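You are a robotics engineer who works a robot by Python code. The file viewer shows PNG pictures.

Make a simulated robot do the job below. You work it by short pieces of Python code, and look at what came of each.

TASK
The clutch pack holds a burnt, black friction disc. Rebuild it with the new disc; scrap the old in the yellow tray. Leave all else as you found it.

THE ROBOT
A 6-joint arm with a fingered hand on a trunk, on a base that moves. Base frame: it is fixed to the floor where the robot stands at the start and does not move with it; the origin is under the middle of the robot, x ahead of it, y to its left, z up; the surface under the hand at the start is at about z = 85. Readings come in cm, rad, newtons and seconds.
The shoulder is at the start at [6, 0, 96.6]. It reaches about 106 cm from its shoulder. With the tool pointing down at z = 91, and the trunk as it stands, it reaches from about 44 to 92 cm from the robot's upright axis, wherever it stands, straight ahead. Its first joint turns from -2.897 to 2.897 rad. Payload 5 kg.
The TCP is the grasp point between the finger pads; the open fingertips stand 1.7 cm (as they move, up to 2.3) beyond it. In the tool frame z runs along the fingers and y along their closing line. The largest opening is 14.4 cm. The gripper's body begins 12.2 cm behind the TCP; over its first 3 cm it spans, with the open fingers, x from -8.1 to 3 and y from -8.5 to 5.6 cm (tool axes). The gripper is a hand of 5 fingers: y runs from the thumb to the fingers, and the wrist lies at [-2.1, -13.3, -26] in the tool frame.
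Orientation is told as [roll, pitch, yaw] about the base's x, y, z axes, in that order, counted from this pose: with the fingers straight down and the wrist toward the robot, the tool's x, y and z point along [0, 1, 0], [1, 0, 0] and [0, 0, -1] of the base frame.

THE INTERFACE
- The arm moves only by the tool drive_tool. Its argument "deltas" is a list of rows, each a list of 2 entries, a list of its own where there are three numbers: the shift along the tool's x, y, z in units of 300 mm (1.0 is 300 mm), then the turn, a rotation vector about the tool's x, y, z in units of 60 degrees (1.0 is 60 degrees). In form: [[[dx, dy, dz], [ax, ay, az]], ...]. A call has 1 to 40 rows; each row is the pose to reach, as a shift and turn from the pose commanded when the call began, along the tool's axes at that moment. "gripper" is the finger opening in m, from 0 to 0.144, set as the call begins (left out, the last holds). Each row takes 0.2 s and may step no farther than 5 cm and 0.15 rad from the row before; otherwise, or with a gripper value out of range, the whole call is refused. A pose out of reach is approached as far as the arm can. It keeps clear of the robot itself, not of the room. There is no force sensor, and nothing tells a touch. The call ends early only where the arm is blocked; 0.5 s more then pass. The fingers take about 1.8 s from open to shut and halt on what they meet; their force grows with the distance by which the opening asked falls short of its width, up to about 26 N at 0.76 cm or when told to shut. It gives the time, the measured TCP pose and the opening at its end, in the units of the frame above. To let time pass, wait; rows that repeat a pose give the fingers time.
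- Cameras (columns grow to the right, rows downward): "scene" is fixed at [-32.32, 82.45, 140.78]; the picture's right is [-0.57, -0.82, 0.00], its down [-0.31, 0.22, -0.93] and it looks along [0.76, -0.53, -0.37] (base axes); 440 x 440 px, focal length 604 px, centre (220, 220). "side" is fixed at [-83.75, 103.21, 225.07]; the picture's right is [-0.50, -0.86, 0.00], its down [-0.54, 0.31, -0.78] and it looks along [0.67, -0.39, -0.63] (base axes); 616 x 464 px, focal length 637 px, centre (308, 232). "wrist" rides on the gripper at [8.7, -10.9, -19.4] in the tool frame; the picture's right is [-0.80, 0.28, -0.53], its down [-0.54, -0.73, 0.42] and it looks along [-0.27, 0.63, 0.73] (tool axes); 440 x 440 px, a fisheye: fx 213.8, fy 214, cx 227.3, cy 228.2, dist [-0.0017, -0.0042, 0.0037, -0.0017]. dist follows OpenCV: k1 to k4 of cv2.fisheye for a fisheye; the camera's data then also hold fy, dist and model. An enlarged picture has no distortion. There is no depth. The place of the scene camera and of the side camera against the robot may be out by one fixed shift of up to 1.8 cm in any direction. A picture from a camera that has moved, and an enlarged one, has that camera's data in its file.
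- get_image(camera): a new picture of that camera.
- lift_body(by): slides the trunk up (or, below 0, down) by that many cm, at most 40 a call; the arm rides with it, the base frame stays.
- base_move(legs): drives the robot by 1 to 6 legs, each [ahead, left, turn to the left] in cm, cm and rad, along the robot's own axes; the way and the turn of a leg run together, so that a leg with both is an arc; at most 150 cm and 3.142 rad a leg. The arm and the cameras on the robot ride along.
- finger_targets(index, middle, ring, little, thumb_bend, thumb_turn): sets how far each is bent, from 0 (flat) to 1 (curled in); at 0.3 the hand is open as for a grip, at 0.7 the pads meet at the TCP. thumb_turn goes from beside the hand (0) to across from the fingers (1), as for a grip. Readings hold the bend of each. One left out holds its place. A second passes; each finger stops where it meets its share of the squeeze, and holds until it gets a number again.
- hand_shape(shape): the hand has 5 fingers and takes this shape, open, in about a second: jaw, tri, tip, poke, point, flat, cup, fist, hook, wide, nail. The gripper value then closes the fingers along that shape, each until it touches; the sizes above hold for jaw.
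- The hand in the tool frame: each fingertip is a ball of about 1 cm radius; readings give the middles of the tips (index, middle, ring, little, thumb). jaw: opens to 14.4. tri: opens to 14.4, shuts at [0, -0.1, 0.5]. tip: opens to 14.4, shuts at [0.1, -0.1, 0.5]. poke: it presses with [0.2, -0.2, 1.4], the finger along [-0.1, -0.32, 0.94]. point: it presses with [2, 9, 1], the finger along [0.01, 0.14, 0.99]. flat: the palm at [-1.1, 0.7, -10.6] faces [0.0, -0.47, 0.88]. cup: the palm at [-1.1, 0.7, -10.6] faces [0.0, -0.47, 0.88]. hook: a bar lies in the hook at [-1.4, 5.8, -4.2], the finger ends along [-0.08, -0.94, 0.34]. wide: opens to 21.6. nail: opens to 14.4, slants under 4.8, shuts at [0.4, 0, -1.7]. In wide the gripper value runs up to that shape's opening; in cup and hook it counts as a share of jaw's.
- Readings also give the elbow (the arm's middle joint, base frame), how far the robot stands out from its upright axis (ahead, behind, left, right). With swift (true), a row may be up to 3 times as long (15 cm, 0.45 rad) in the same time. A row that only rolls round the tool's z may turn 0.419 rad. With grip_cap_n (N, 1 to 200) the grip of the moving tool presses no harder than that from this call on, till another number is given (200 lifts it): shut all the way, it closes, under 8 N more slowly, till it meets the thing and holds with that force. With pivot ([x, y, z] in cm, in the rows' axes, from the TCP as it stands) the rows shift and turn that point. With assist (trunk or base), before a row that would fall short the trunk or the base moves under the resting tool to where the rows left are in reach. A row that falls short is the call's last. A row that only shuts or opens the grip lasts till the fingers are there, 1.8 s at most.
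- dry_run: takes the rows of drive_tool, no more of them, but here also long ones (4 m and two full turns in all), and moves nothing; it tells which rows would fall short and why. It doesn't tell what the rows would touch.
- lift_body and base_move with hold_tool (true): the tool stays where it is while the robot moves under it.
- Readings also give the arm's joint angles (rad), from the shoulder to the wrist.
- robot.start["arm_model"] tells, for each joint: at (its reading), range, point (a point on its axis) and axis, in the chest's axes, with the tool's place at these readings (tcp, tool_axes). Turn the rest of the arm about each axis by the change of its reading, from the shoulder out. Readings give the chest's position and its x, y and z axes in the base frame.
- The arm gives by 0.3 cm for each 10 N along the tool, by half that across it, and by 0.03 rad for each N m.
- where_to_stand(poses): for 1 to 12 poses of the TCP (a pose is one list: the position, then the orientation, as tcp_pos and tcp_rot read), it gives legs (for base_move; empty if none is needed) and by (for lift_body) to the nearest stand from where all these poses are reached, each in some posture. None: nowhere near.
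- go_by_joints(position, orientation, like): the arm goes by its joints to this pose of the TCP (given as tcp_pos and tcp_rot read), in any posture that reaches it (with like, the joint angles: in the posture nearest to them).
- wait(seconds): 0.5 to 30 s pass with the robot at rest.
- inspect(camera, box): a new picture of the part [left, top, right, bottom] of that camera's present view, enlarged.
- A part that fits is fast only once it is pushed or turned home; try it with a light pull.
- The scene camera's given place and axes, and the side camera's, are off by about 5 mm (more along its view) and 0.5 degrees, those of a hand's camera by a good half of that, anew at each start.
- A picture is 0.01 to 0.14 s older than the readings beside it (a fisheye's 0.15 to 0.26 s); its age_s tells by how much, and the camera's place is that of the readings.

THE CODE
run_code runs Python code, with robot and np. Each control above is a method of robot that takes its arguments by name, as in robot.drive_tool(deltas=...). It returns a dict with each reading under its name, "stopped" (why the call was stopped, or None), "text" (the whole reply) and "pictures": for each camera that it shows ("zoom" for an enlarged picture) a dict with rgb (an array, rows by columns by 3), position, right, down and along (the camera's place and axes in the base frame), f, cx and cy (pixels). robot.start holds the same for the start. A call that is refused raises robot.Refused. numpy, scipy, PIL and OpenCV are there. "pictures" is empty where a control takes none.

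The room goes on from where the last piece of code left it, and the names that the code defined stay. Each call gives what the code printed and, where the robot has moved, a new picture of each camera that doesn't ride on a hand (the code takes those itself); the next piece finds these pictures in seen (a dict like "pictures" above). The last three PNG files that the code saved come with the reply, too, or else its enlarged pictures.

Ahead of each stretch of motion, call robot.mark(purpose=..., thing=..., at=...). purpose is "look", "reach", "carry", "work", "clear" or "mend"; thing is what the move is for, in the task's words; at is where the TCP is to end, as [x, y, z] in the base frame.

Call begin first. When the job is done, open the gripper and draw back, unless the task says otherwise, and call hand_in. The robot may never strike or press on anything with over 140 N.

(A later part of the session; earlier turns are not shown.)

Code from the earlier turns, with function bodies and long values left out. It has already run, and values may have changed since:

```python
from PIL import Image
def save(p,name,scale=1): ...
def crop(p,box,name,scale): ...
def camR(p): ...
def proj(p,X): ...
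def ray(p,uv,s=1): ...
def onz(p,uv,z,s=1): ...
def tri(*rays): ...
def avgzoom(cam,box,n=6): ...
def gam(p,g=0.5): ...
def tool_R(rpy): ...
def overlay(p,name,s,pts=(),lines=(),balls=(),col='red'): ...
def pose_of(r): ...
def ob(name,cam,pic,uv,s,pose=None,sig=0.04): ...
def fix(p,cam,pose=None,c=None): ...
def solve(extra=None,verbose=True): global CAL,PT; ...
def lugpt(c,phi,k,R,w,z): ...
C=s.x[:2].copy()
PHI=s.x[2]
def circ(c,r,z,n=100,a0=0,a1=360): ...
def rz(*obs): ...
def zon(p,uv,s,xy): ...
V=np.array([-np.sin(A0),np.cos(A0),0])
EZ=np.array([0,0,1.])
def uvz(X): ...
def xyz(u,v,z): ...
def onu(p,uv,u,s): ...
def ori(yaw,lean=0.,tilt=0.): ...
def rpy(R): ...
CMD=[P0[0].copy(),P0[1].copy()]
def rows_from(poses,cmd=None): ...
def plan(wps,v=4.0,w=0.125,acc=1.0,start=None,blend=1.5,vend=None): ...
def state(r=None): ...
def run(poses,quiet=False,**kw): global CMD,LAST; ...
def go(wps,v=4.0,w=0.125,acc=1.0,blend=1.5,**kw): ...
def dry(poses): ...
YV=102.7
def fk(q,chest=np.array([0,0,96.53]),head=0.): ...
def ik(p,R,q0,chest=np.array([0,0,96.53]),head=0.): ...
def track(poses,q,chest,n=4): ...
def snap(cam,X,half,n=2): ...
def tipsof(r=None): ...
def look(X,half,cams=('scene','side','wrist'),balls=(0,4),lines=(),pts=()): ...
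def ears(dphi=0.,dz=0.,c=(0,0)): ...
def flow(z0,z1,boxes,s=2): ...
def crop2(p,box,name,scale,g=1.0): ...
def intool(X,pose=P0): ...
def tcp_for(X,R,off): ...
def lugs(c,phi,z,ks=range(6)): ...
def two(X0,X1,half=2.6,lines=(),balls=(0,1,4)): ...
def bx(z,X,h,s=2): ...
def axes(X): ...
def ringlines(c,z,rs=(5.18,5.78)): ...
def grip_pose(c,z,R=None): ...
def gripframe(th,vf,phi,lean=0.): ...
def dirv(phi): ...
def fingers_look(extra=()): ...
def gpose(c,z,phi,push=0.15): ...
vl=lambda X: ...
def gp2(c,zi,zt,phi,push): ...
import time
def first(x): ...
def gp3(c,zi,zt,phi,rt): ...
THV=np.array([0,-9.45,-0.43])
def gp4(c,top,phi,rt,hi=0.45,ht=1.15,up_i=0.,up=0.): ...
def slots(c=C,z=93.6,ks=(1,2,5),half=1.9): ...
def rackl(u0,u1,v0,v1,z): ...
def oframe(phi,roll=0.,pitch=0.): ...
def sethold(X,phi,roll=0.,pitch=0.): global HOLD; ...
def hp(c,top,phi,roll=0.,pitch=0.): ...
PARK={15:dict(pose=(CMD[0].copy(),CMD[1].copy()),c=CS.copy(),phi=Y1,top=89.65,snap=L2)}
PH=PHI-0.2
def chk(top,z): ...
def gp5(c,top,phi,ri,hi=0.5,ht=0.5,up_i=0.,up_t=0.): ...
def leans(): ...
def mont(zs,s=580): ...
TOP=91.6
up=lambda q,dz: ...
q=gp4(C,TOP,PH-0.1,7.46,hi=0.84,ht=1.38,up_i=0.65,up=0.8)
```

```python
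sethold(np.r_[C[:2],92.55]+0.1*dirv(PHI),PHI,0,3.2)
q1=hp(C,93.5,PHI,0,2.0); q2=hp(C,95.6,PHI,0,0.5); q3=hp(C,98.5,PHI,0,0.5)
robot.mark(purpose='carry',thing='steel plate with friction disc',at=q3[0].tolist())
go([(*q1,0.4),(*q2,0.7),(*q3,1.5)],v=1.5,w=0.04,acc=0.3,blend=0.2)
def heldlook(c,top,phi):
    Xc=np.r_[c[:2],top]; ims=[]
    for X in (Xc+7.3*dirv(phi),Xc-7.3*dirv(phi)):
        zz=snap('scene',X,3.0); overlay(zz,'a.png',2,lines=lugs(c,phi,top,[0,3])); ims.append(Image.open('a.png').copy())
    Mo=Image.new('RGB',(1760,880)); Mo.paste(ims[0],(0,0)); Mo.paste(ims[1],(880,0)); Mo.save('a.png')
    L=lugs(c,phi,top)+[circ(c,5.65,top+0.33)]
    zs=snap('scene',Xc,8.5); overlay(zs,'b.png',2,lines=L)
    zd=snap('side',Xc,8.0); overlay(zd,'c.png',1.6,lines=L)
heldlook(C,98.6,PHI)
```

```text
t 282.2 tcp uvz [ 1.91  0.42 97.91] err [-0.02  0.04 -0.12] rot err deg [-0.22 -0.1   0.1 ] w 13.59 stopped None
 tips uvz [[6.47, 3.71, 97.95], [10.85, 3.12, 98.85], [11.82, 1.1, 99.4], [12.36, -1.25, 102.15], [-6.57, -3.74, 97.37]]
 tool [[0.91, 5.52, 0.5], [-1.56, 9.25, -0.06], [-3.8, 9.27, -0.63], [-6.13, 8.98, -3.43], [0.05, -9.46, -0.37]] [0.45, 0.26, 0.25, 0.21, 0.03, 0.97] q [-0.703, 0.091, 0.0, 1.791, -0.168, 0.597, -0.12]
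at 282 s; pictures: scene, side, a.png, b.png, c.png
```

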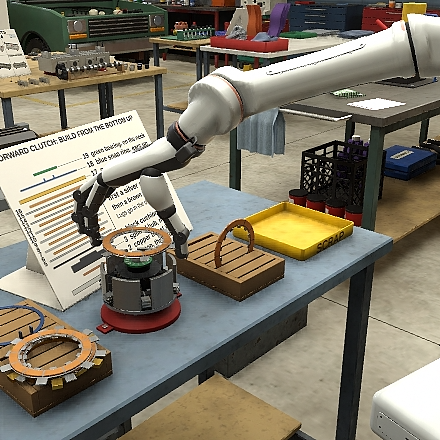

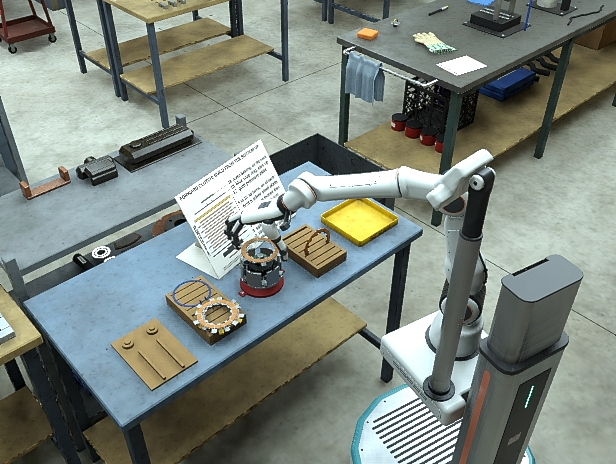

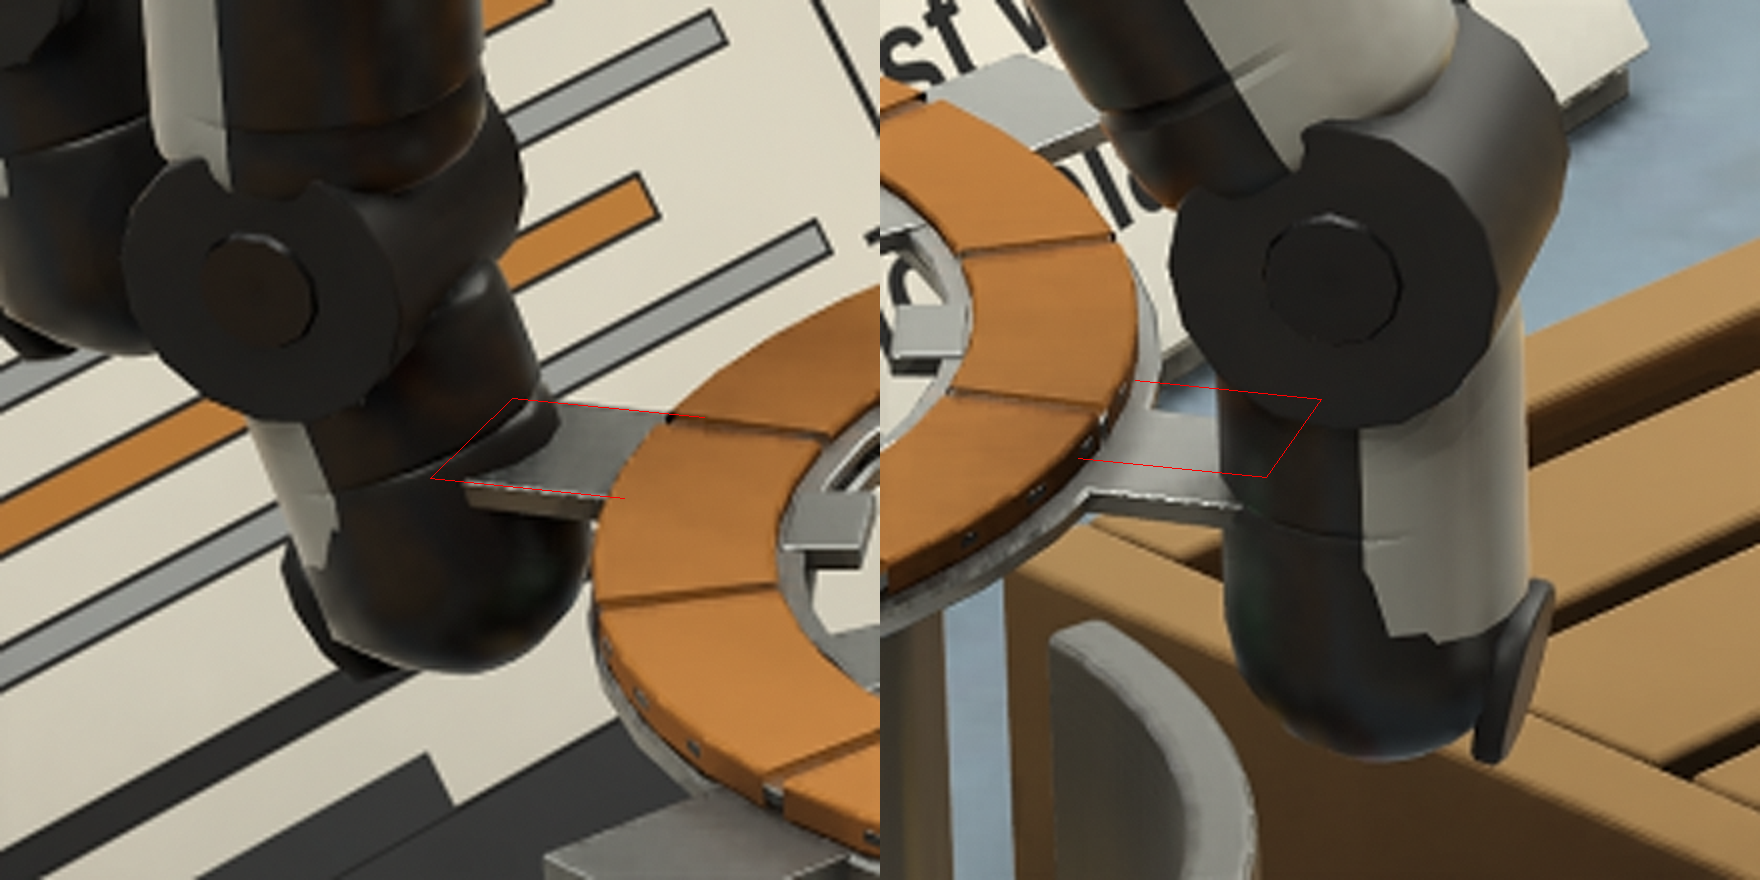

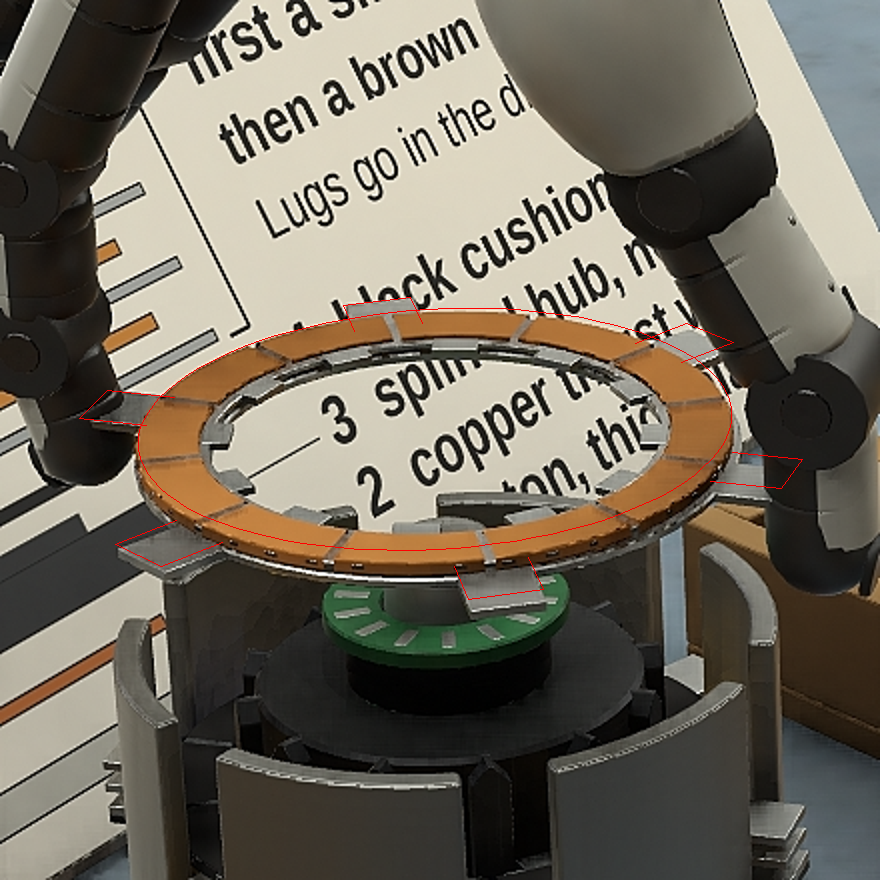

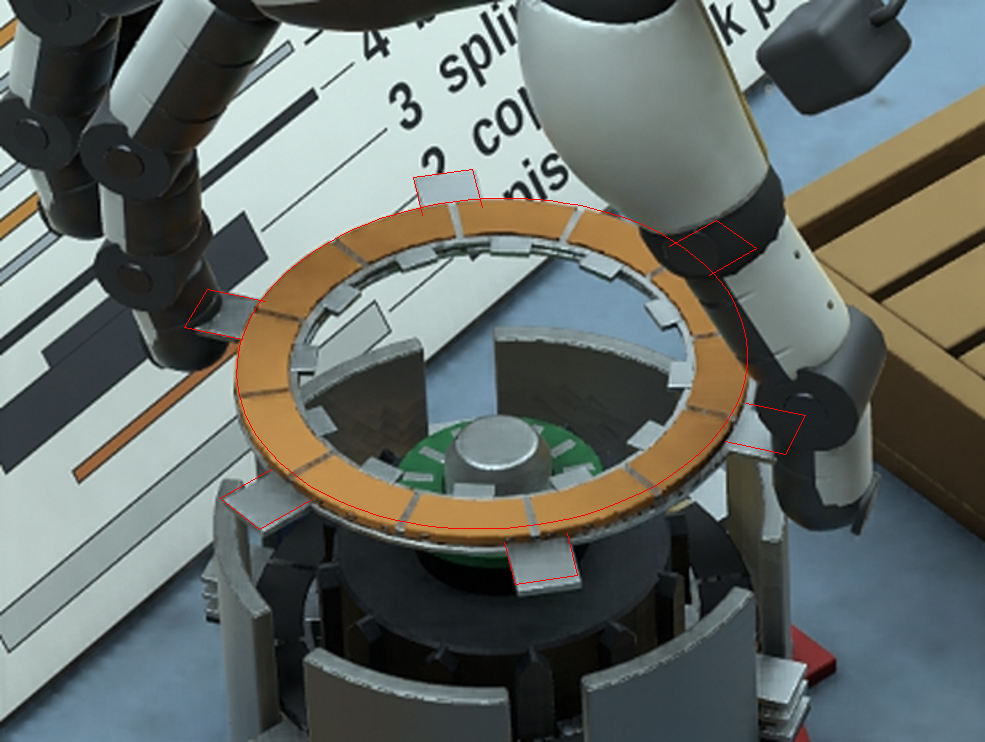

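```python
sethold(np.r_[C[:2],98.48],PHI,-0.9,1.0)
Y3=YV-28; CS3=xyz(-6.1,20.7,0)
qa=hp(xyz(-4.5,15.0,0),98.4,PHI+0.8*(Y3-PHI)); qb=hp(CS3,95.2,Y3); qc=hp(CS3,91.7,Y3)
robot.mark(purpose='carry',thing='steel plate with friction disc',at=qc[0].tolist())
ps=plan([qa,qb,(*qc,2.0)],v=3.5,w=0.11,acc=0.7,blend=1.5); print(len(ps))
run(ps)
Xc=np.r_[CS3[:2],91.7]
L=lugs(CS3,Y3,91.7)+[circ(CS3,5.65,92.03)]
zs=snap('scene',Xc,9.5); overlay(zs,'a.png',2,lines=L,balls=[(x,1) for x in tipsof()[[0,4]]])
zd=snap('side',Xc,9.0); overlay(zd,'b.png',1.6,lines=L,balls=[(x,1) for x in tipsof()[[0,4]]])
zz=snap('scene',np.r_[C[:2],92],8); save(gam(zz,0.6),'c.png',2)
```

```text
13
t 285.1 tcp uvz [-4.67 22.19 91.16] err [-0.09 -0.11 -0.2 ] rot err deg [-0.1   0.02 -0.01] w 13.59 stopped None
 tips uvz [[-2.55, 27.4, 91.11], [1.49, 29.23, 91.92], [3.39, 28.04, 92.46], [5.15, 26.36, 95.18], [-9.66, 14.16, 90.78]]
 tool [[0.91, 5.52, 0.5], [-1.56, 9.25, -0.06], [-3.8, 9.27, -0.63], [-6.13, 8.98, -3.43], [0.05, -9.46, -0.37]] [0.45, 0.26, 0.25, 0.21, 0.03, 0.97] q [-0.953, 0.408, 0.0, 1.536, 0.25, 0.616, -0.724]
at 285 s; pictures: scene, side, a.png, b.png, c.png
```

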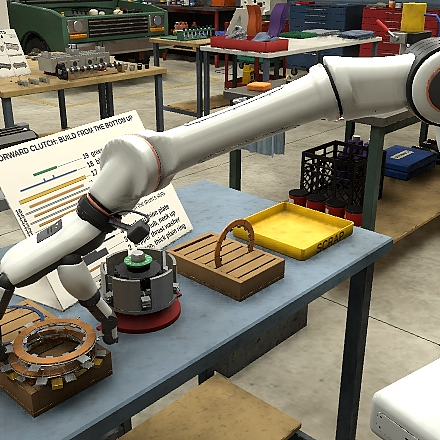

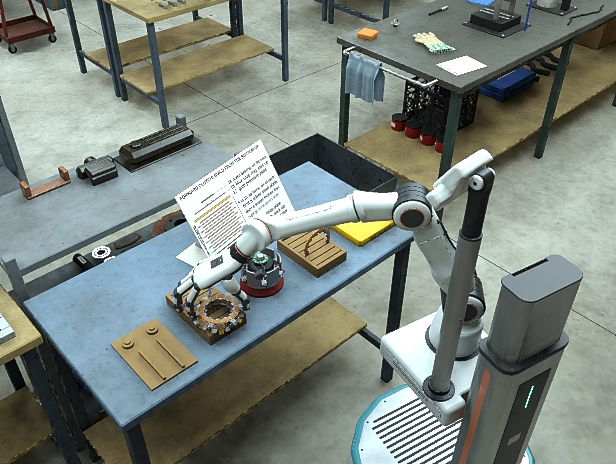

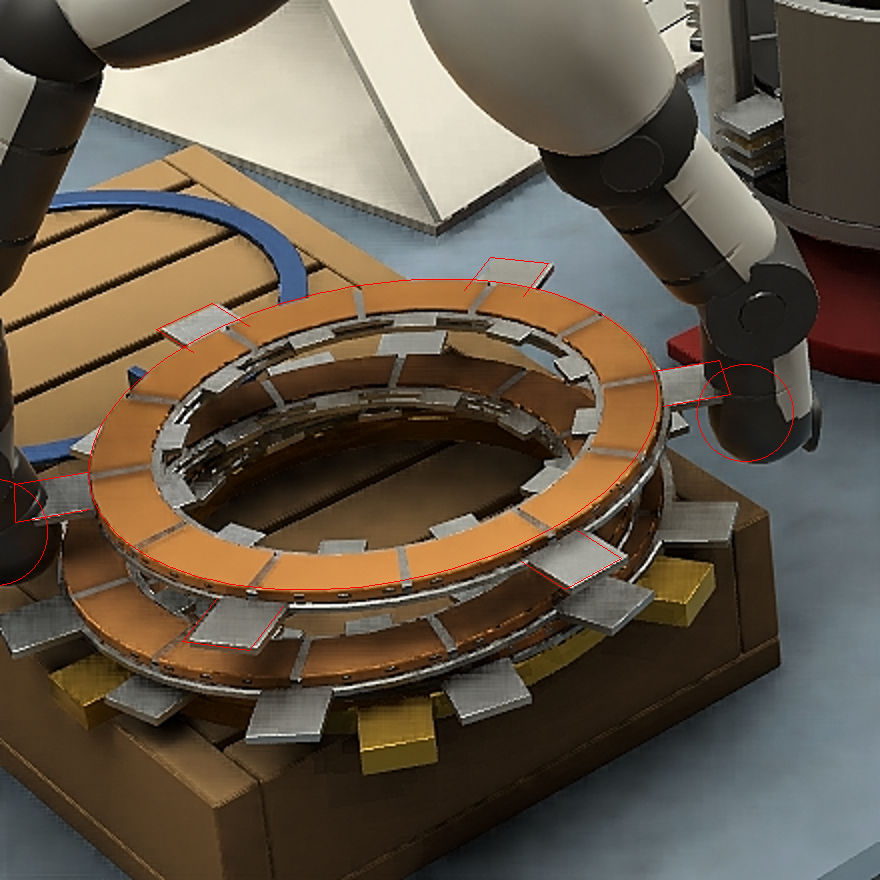

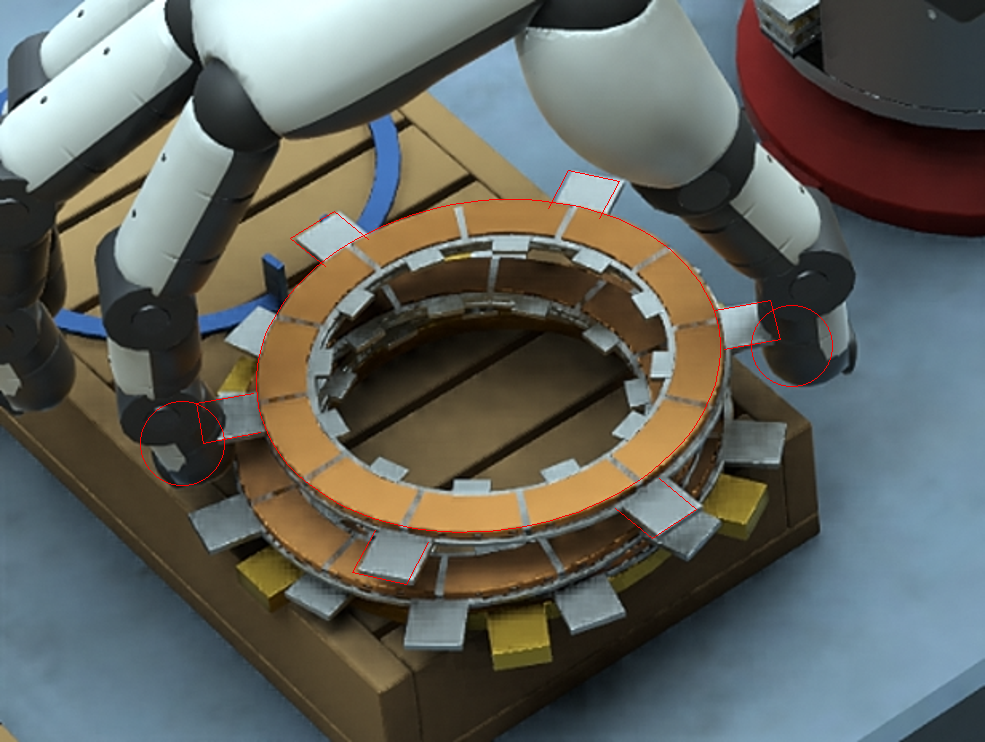

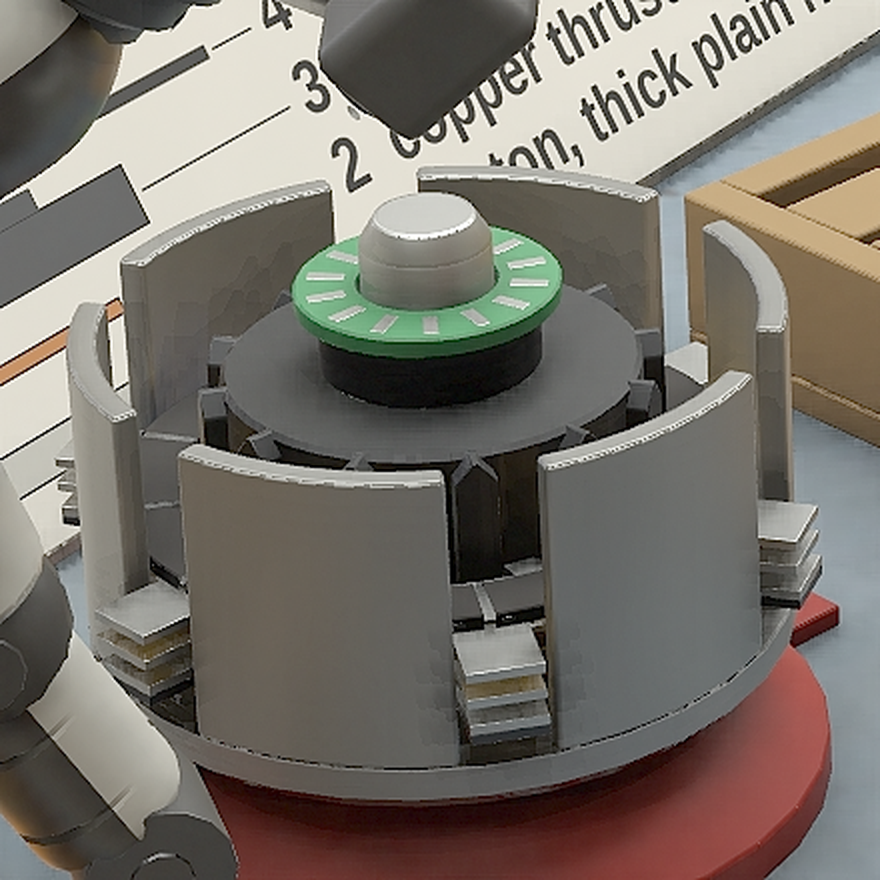

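```python
qd=hp(CS3,90.58,Y3)
robot.mark(purpose='carry',thing='steel plate with friction disc',at=qd[0].tolist())
go([qd],v=0.5,acc=0.25)
PARK[11]=dict(pose=[CMD[0].copy(),CMD[1].copy()],hold=HOLD,c=CS3,yaw=Y3,top=90.66)
p1=CMD[0]-0.6*dirv(Y3)
robot.mark(purpose='clear',thing='steel plate with friction disc',at=(p1+2.2*EZ).tolist())
run([tuple(CMD)]*4+plan([(p1,CMD[1],0.5),(p1+2.2*EZ,CMD[1],1.2)],acc=0.5,blend=0.15),gripper=0.171)
TOP=91.1
qg=gp4(C,TOP,PH-0.1,7.97,hi=0.63,ht=0.5)
qh=gp4(C,TOP,PH-0.1,8.6,hi=0.63,ht=0.5)
robot.mark(purpose='reach',thing='steel plate with the burnt disc',at=qg[0].tolist())
w0=(CMD[0]+4.0*EZ-1.5*V,CMD[1])
ps=plan([w0,up(qh,6.2),(*up(qh,1.0),2.0),(*qg,0.6)],v=4.0,w=0.12,acc=1.0,blend=0.9); print(len(ps))
TH=np.array([uvz(p+R@THV) for p,R in ps]); print(np.c_[TH,np.hypot(TH[:,0],TH[:,1])].round(1))
run(ps,gripper=0.165)
Xc=np.r_[CS3[:2],90.66]
L=lugs(CS3,Y3,90.66)+[circ(CS3,5.65,90.99)]
zs=snap('scene',Xc,9.5); overlay(zs,'c.png',2,lines=L)
chk(TOP,91.7)
```

```text
t 286.1 tcp uvz [-4.74 22.09 90.09] err [-0.01 -0.   -0.25] rot err deg [-0.2   0.08 -0.01] w 13.56 stopped None
 tips uvz [[-2.63, 27.29, 90.05], [1.41, 29.13, 90.87], [3.32, 27.93, 91.4], [5.07, 26.25, 94.13], [-9.73, 14.05, 89.69]]
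 tool [[0.91, 5.52, 0.5], [-1.56, 9.25, -0.06], [-3.8, 9.27, -0.63], [-6.13, 8.98, -3.43], [0.05, -9.46, -0.37]] [0.45, 0.26, 0.25, 0.21, 0.03, 0.97] q [-0.953, 0.415, 0.0, 1.552, 0.274, 0.588, -0.735]
t 289.1 tcp uvz [-4.99 21.59 92.35] err [-0.05 -0.03 -0.31] rot err deg [-0.1   0.02 -0.01] w 17.19 stopped None
 tips uvz [[-0.71, 30.13, 93.47], [1.36, 28.88, 93.38], [3.33, 27.71, 93.94], [4.87, 25.95, 96.47], [-10.07, 13.27, 92.12]]
 tool [[0.83, 9.57, -0.35], [-1.59, 9.59, -0.3], [-3.87, 9.66, -0.9], [-6.06, 9.17, -3.51], [-0.01, -9.74, -0.54]] [0.26, 0.25, 0.24, 0.19, 0.0, 1.0] q [-0.949, 0.382, 0.0, 1.545, 0.236, 0.635, -0.719]
14
[[-10.   13.3  92.3  16.6]
 [-10.   12.7  93.8  16.2]
 [ -9.9  11.5  95.7  15.2]
 [ -9.6   8.6  96.   12.9]
 [ -9.3   5.5  96.2  10.8]
 [ -8.8   2.4  96.4   9.1]
 [ -8.3  -0.6  96.6   8.3]
 [ -7.8  -3.   96.7   8.3]
 [ -7.5  -4.2  96.2   8.6]
 [ -7.5  -4.3  94.4   8.6]
 [ -7.4  -4.3  92.5   8.6]
 [ -7.3  -4.2  91.6   8.4]
 [ -7.1  -4.1  91.1   8.2]
 [ -6.9  -4.   90.6   8. ]]
t 292.3 tcp uvz [ 1.44  0.19 90.81] err [ 0.11  0.07 -0.13] rot err deg [-0.16 -0.12 -0.05] w 16.4 stopped None
 tips uvz [[9.29, 5.03, 91.56], [10.44, 2.78, 91.31], [11.58, 0.89, 91.9], [11.62, -1.38, 94.23], [-6.93, -4.09, 90.64]]
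 tool [[0.81, 9.21, -0.26], [-1.71, 9.22, -0.02], [-3.91, 9.43, -0.6], [-5.95, 8.57, -2.99], [-0.08, -9.4, -0.33]] [0.27, 0.26, 0.25, 0.25, 0.1, 0.97] q [-0.705, 0.161, 0.0, 1.869, -0.145, 0.478, -0.08]
at 292 s; pictures: scene, side, c.png, a.png, b.png
```

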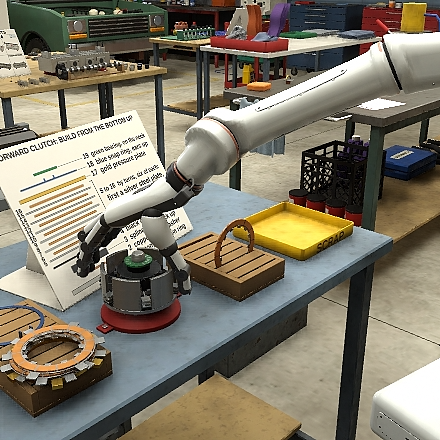

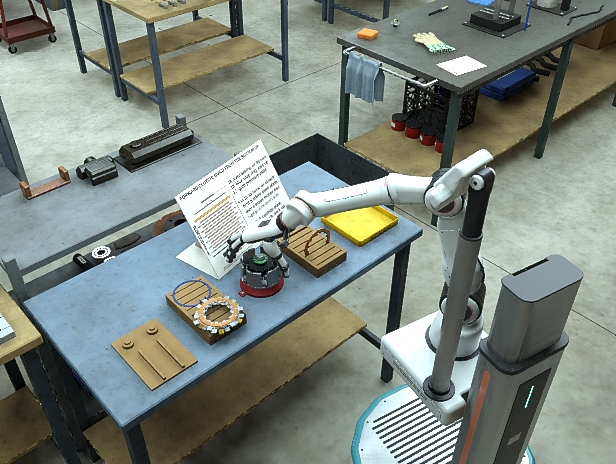

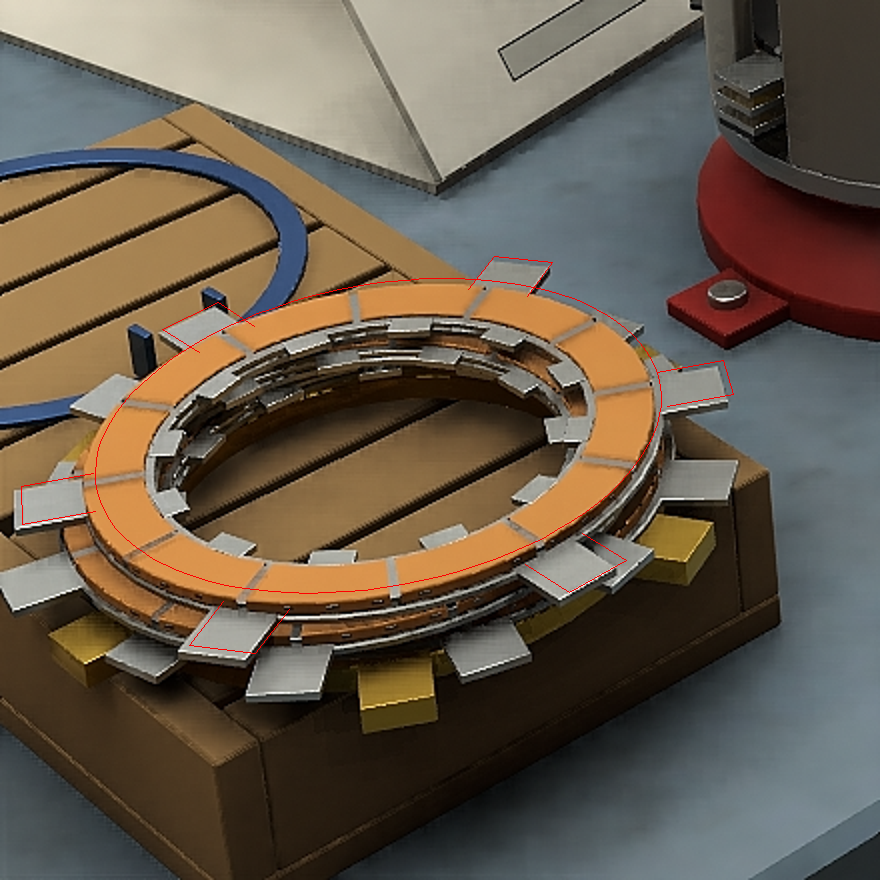

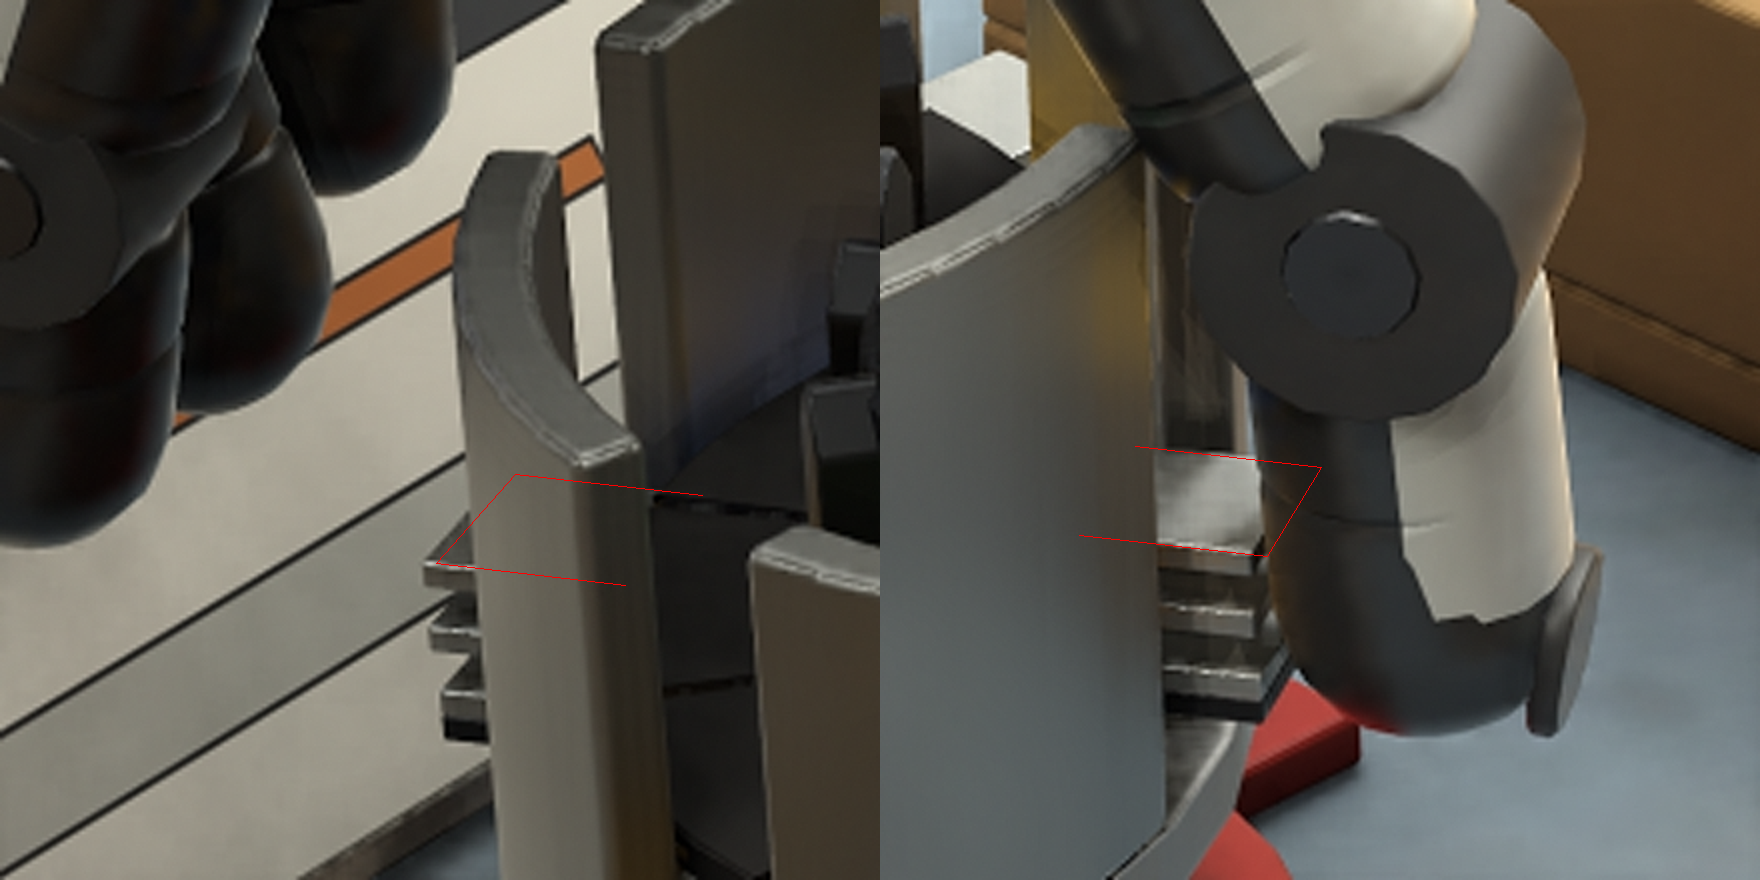

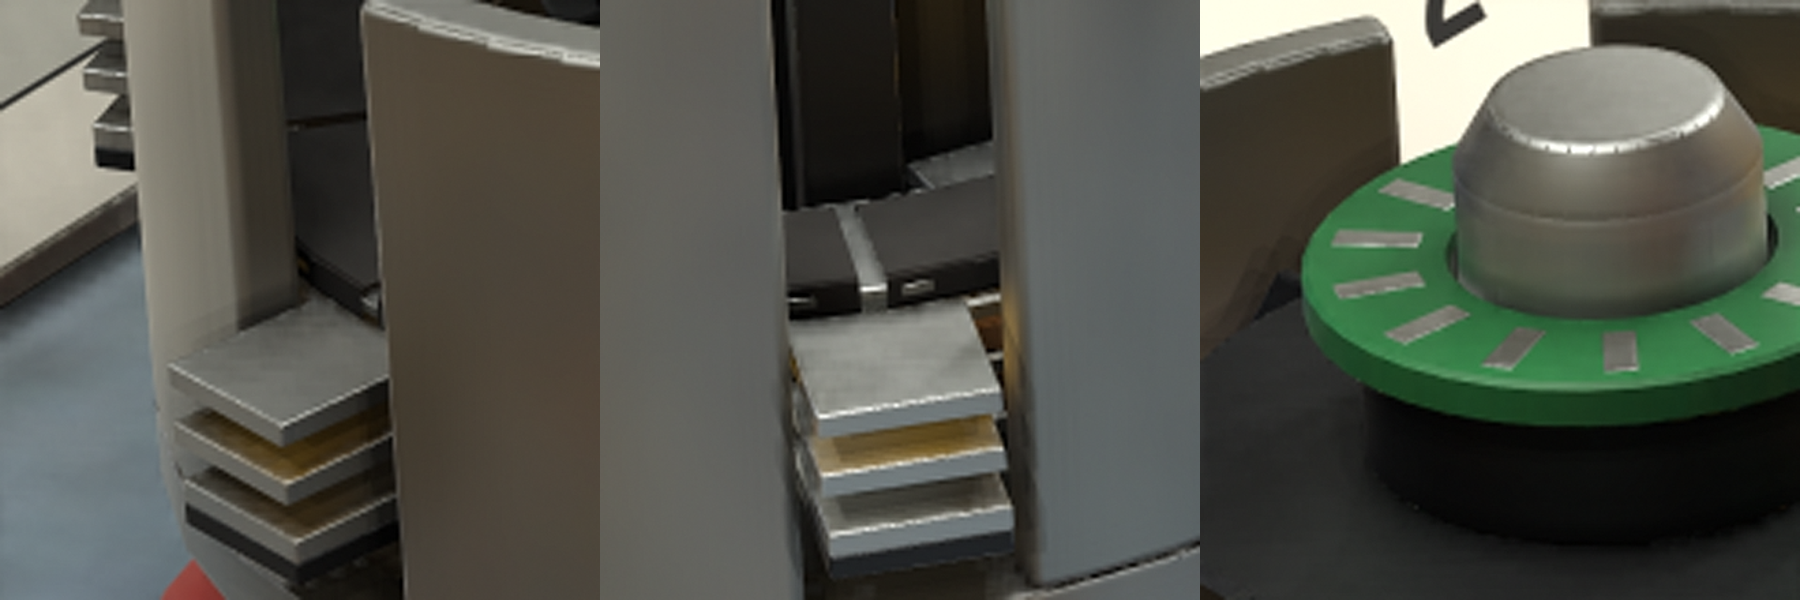

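```python
LAST=robot.finger_targets(index=0.437); state()
snap('scene',np.r_[C,93],3,n=1); time.sleep(1)
chk(TOP,91.7)
```

```text
t 293.5 tcp uvz [ 1.58  0.26 90.92] err [-0.03  0.   -0.24] rot err deg [-0.34  0.11 -0.06] w 14.14 stopped None
 tips uvz [[6.62, 3.87, 90.68], [10.57, 2.85, 91.47], [11.72, 0.96, 92.05], [11.74, -1.32, 94.38], [-6.89, -3.95, 90.76]]
 tool [[0.97, 6.1, 0.6], [-1.71, 9.22, -0.02], [-3.91, 9.43, -0.6], [-5.95, 8.57, -2.99], [0.02, -9.45, -0.39]] [0.41, 0.26, 0.25, 0.25, 0.08, 0.97] q [-0.705, 0.159, 0.0, 1.869, -0.145, 0.473, -0.08]
at 293 s; pictures: scene, side, a.png, b.png
```

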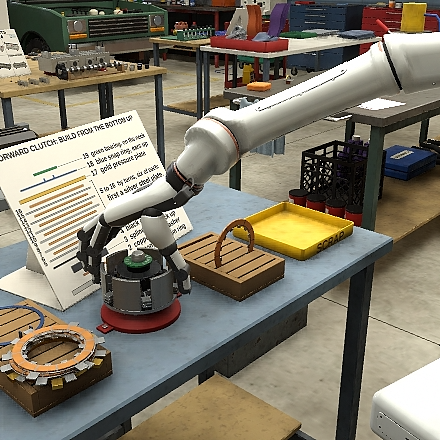

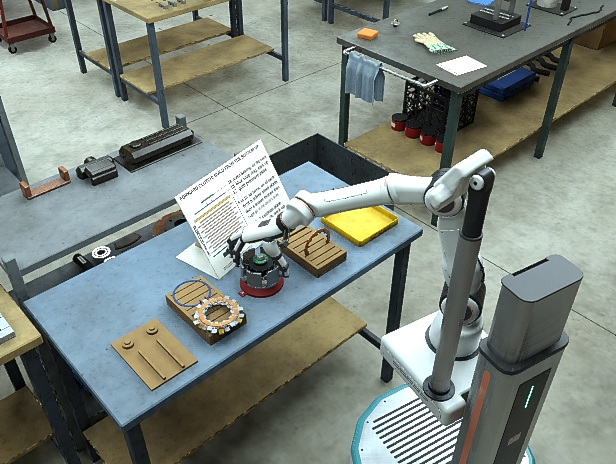

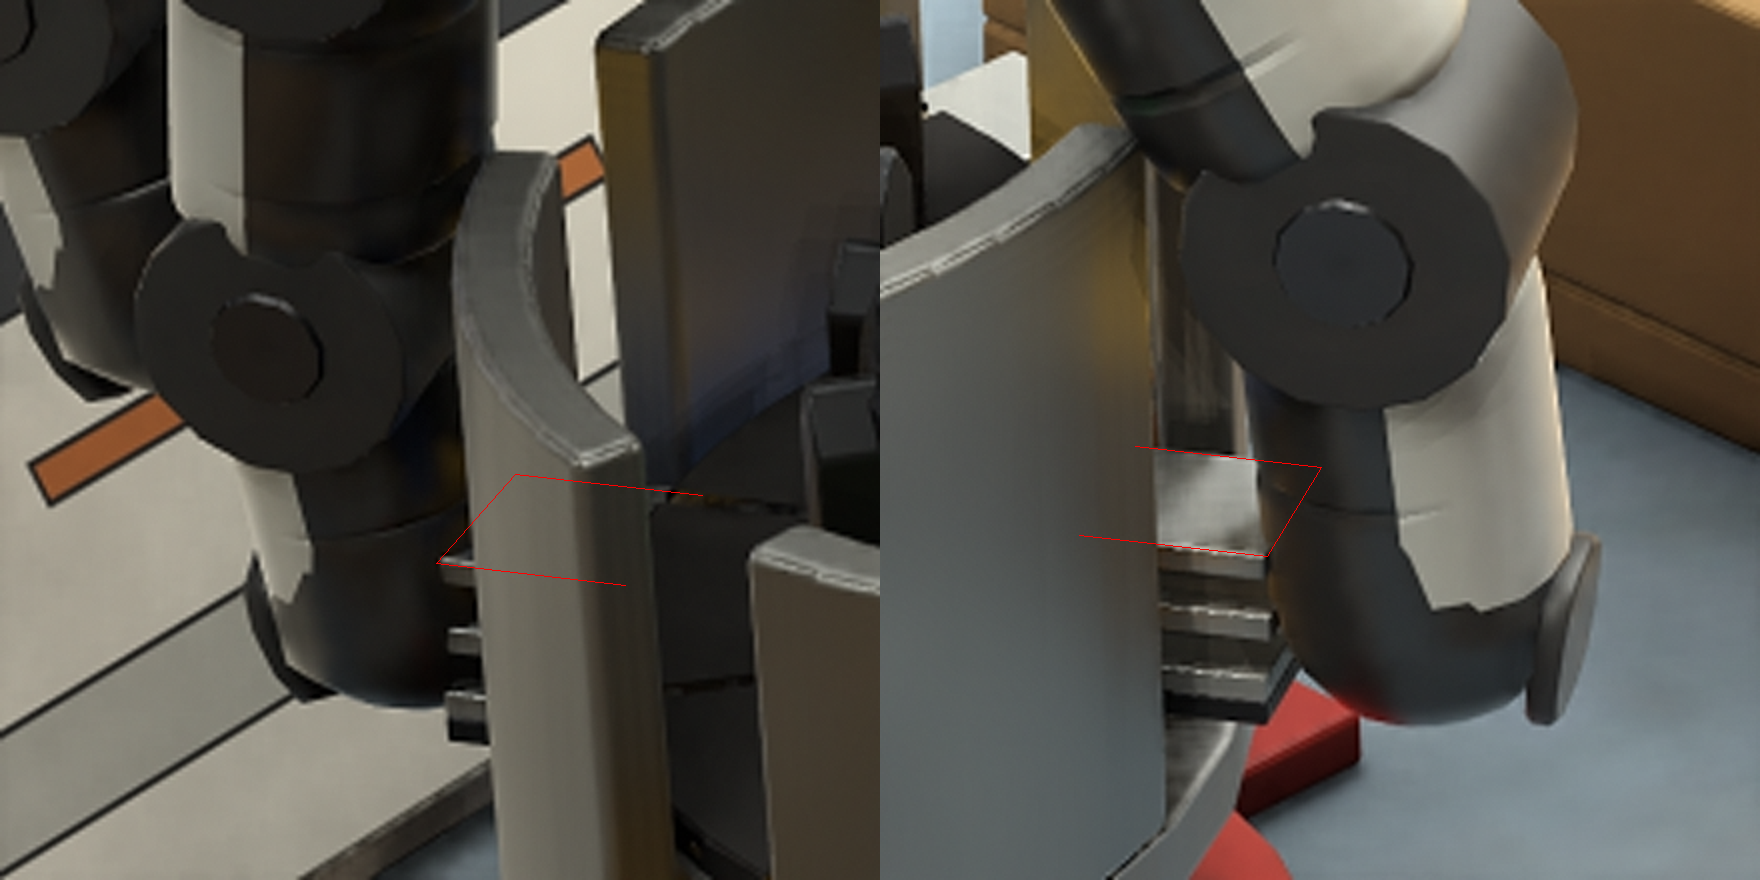

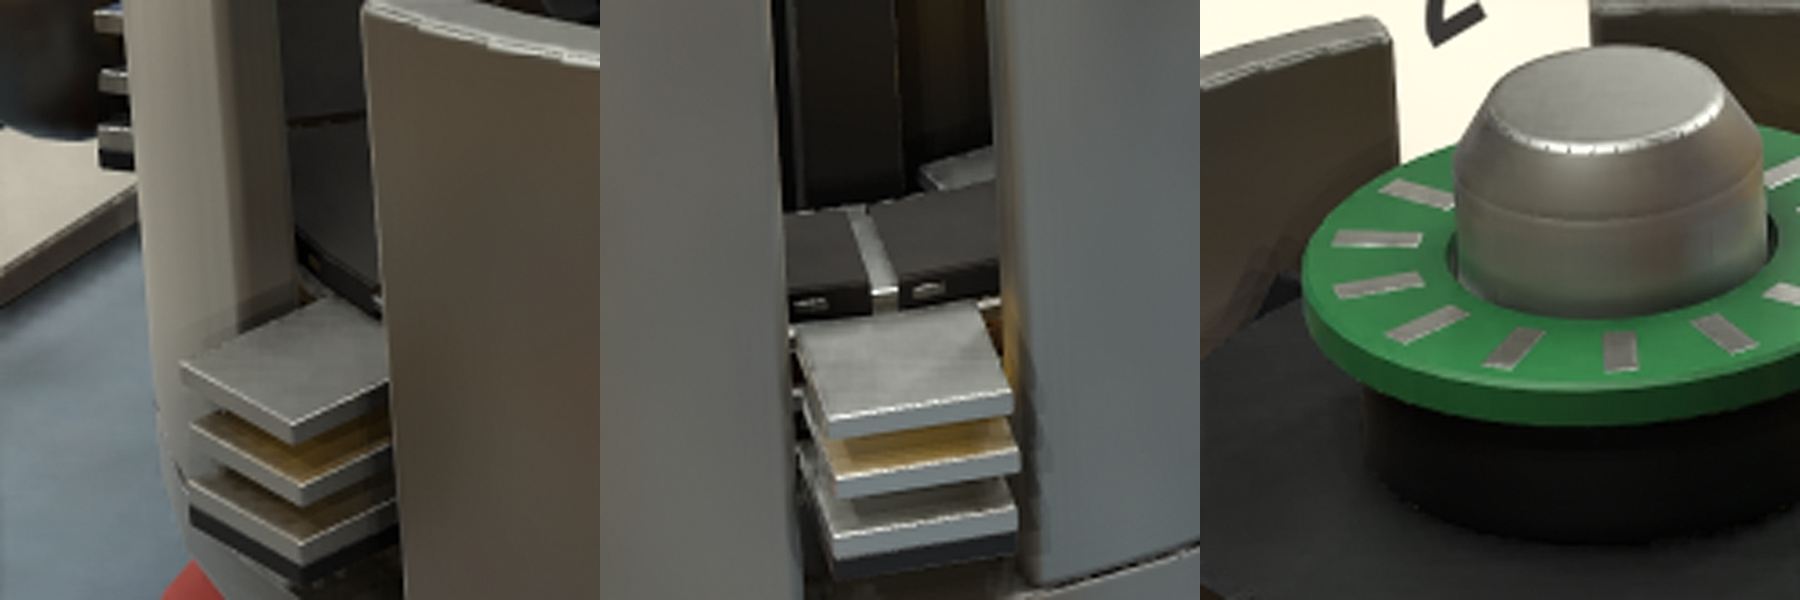

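```python
q=gp4(C,TOP,PH-0.1,7.8,hi=0.63,ht=0.5,up_i=0.5,up=0.05)
robot.mark(purpose='carry',thing='steel plate with the burnt disc',at=q[0].tolist())
go([q],v=0.12,w=0.008,acc=0.06)
chk(TOP,91.7)
```

```text
t 295.0 tcp uvz [ 1.79  0.47 91.33] err [-0.09 -0.12 -0.3 ] rot err deg [-0.18 -0.2  -0.13] w 13.92 stopped None
 tips uvz [[6.71, 3.92, 91.29], [10.76, 3.06, 92.14], [11.9, 1.17, 92.72], [11.91, -1.2, 95.21], [-6.74, -3.67, 90.83]]
 tool [[0.87, 5.92, 0.56], [-1.71, 9.22, -0.02], [-3.91, 9.43, -0.6], [-6.01, 8.6, -3.18], [0.13, -9.49, -0.33]] [0.43, 0.26, 0.25, 0.25, 0.01, 0.97] q [-0.705, 0.145, 0.0, 1.894, -0.133, 0.428, -0.066]
at 295 s; pictures: scene, side, a.png, b.png
```

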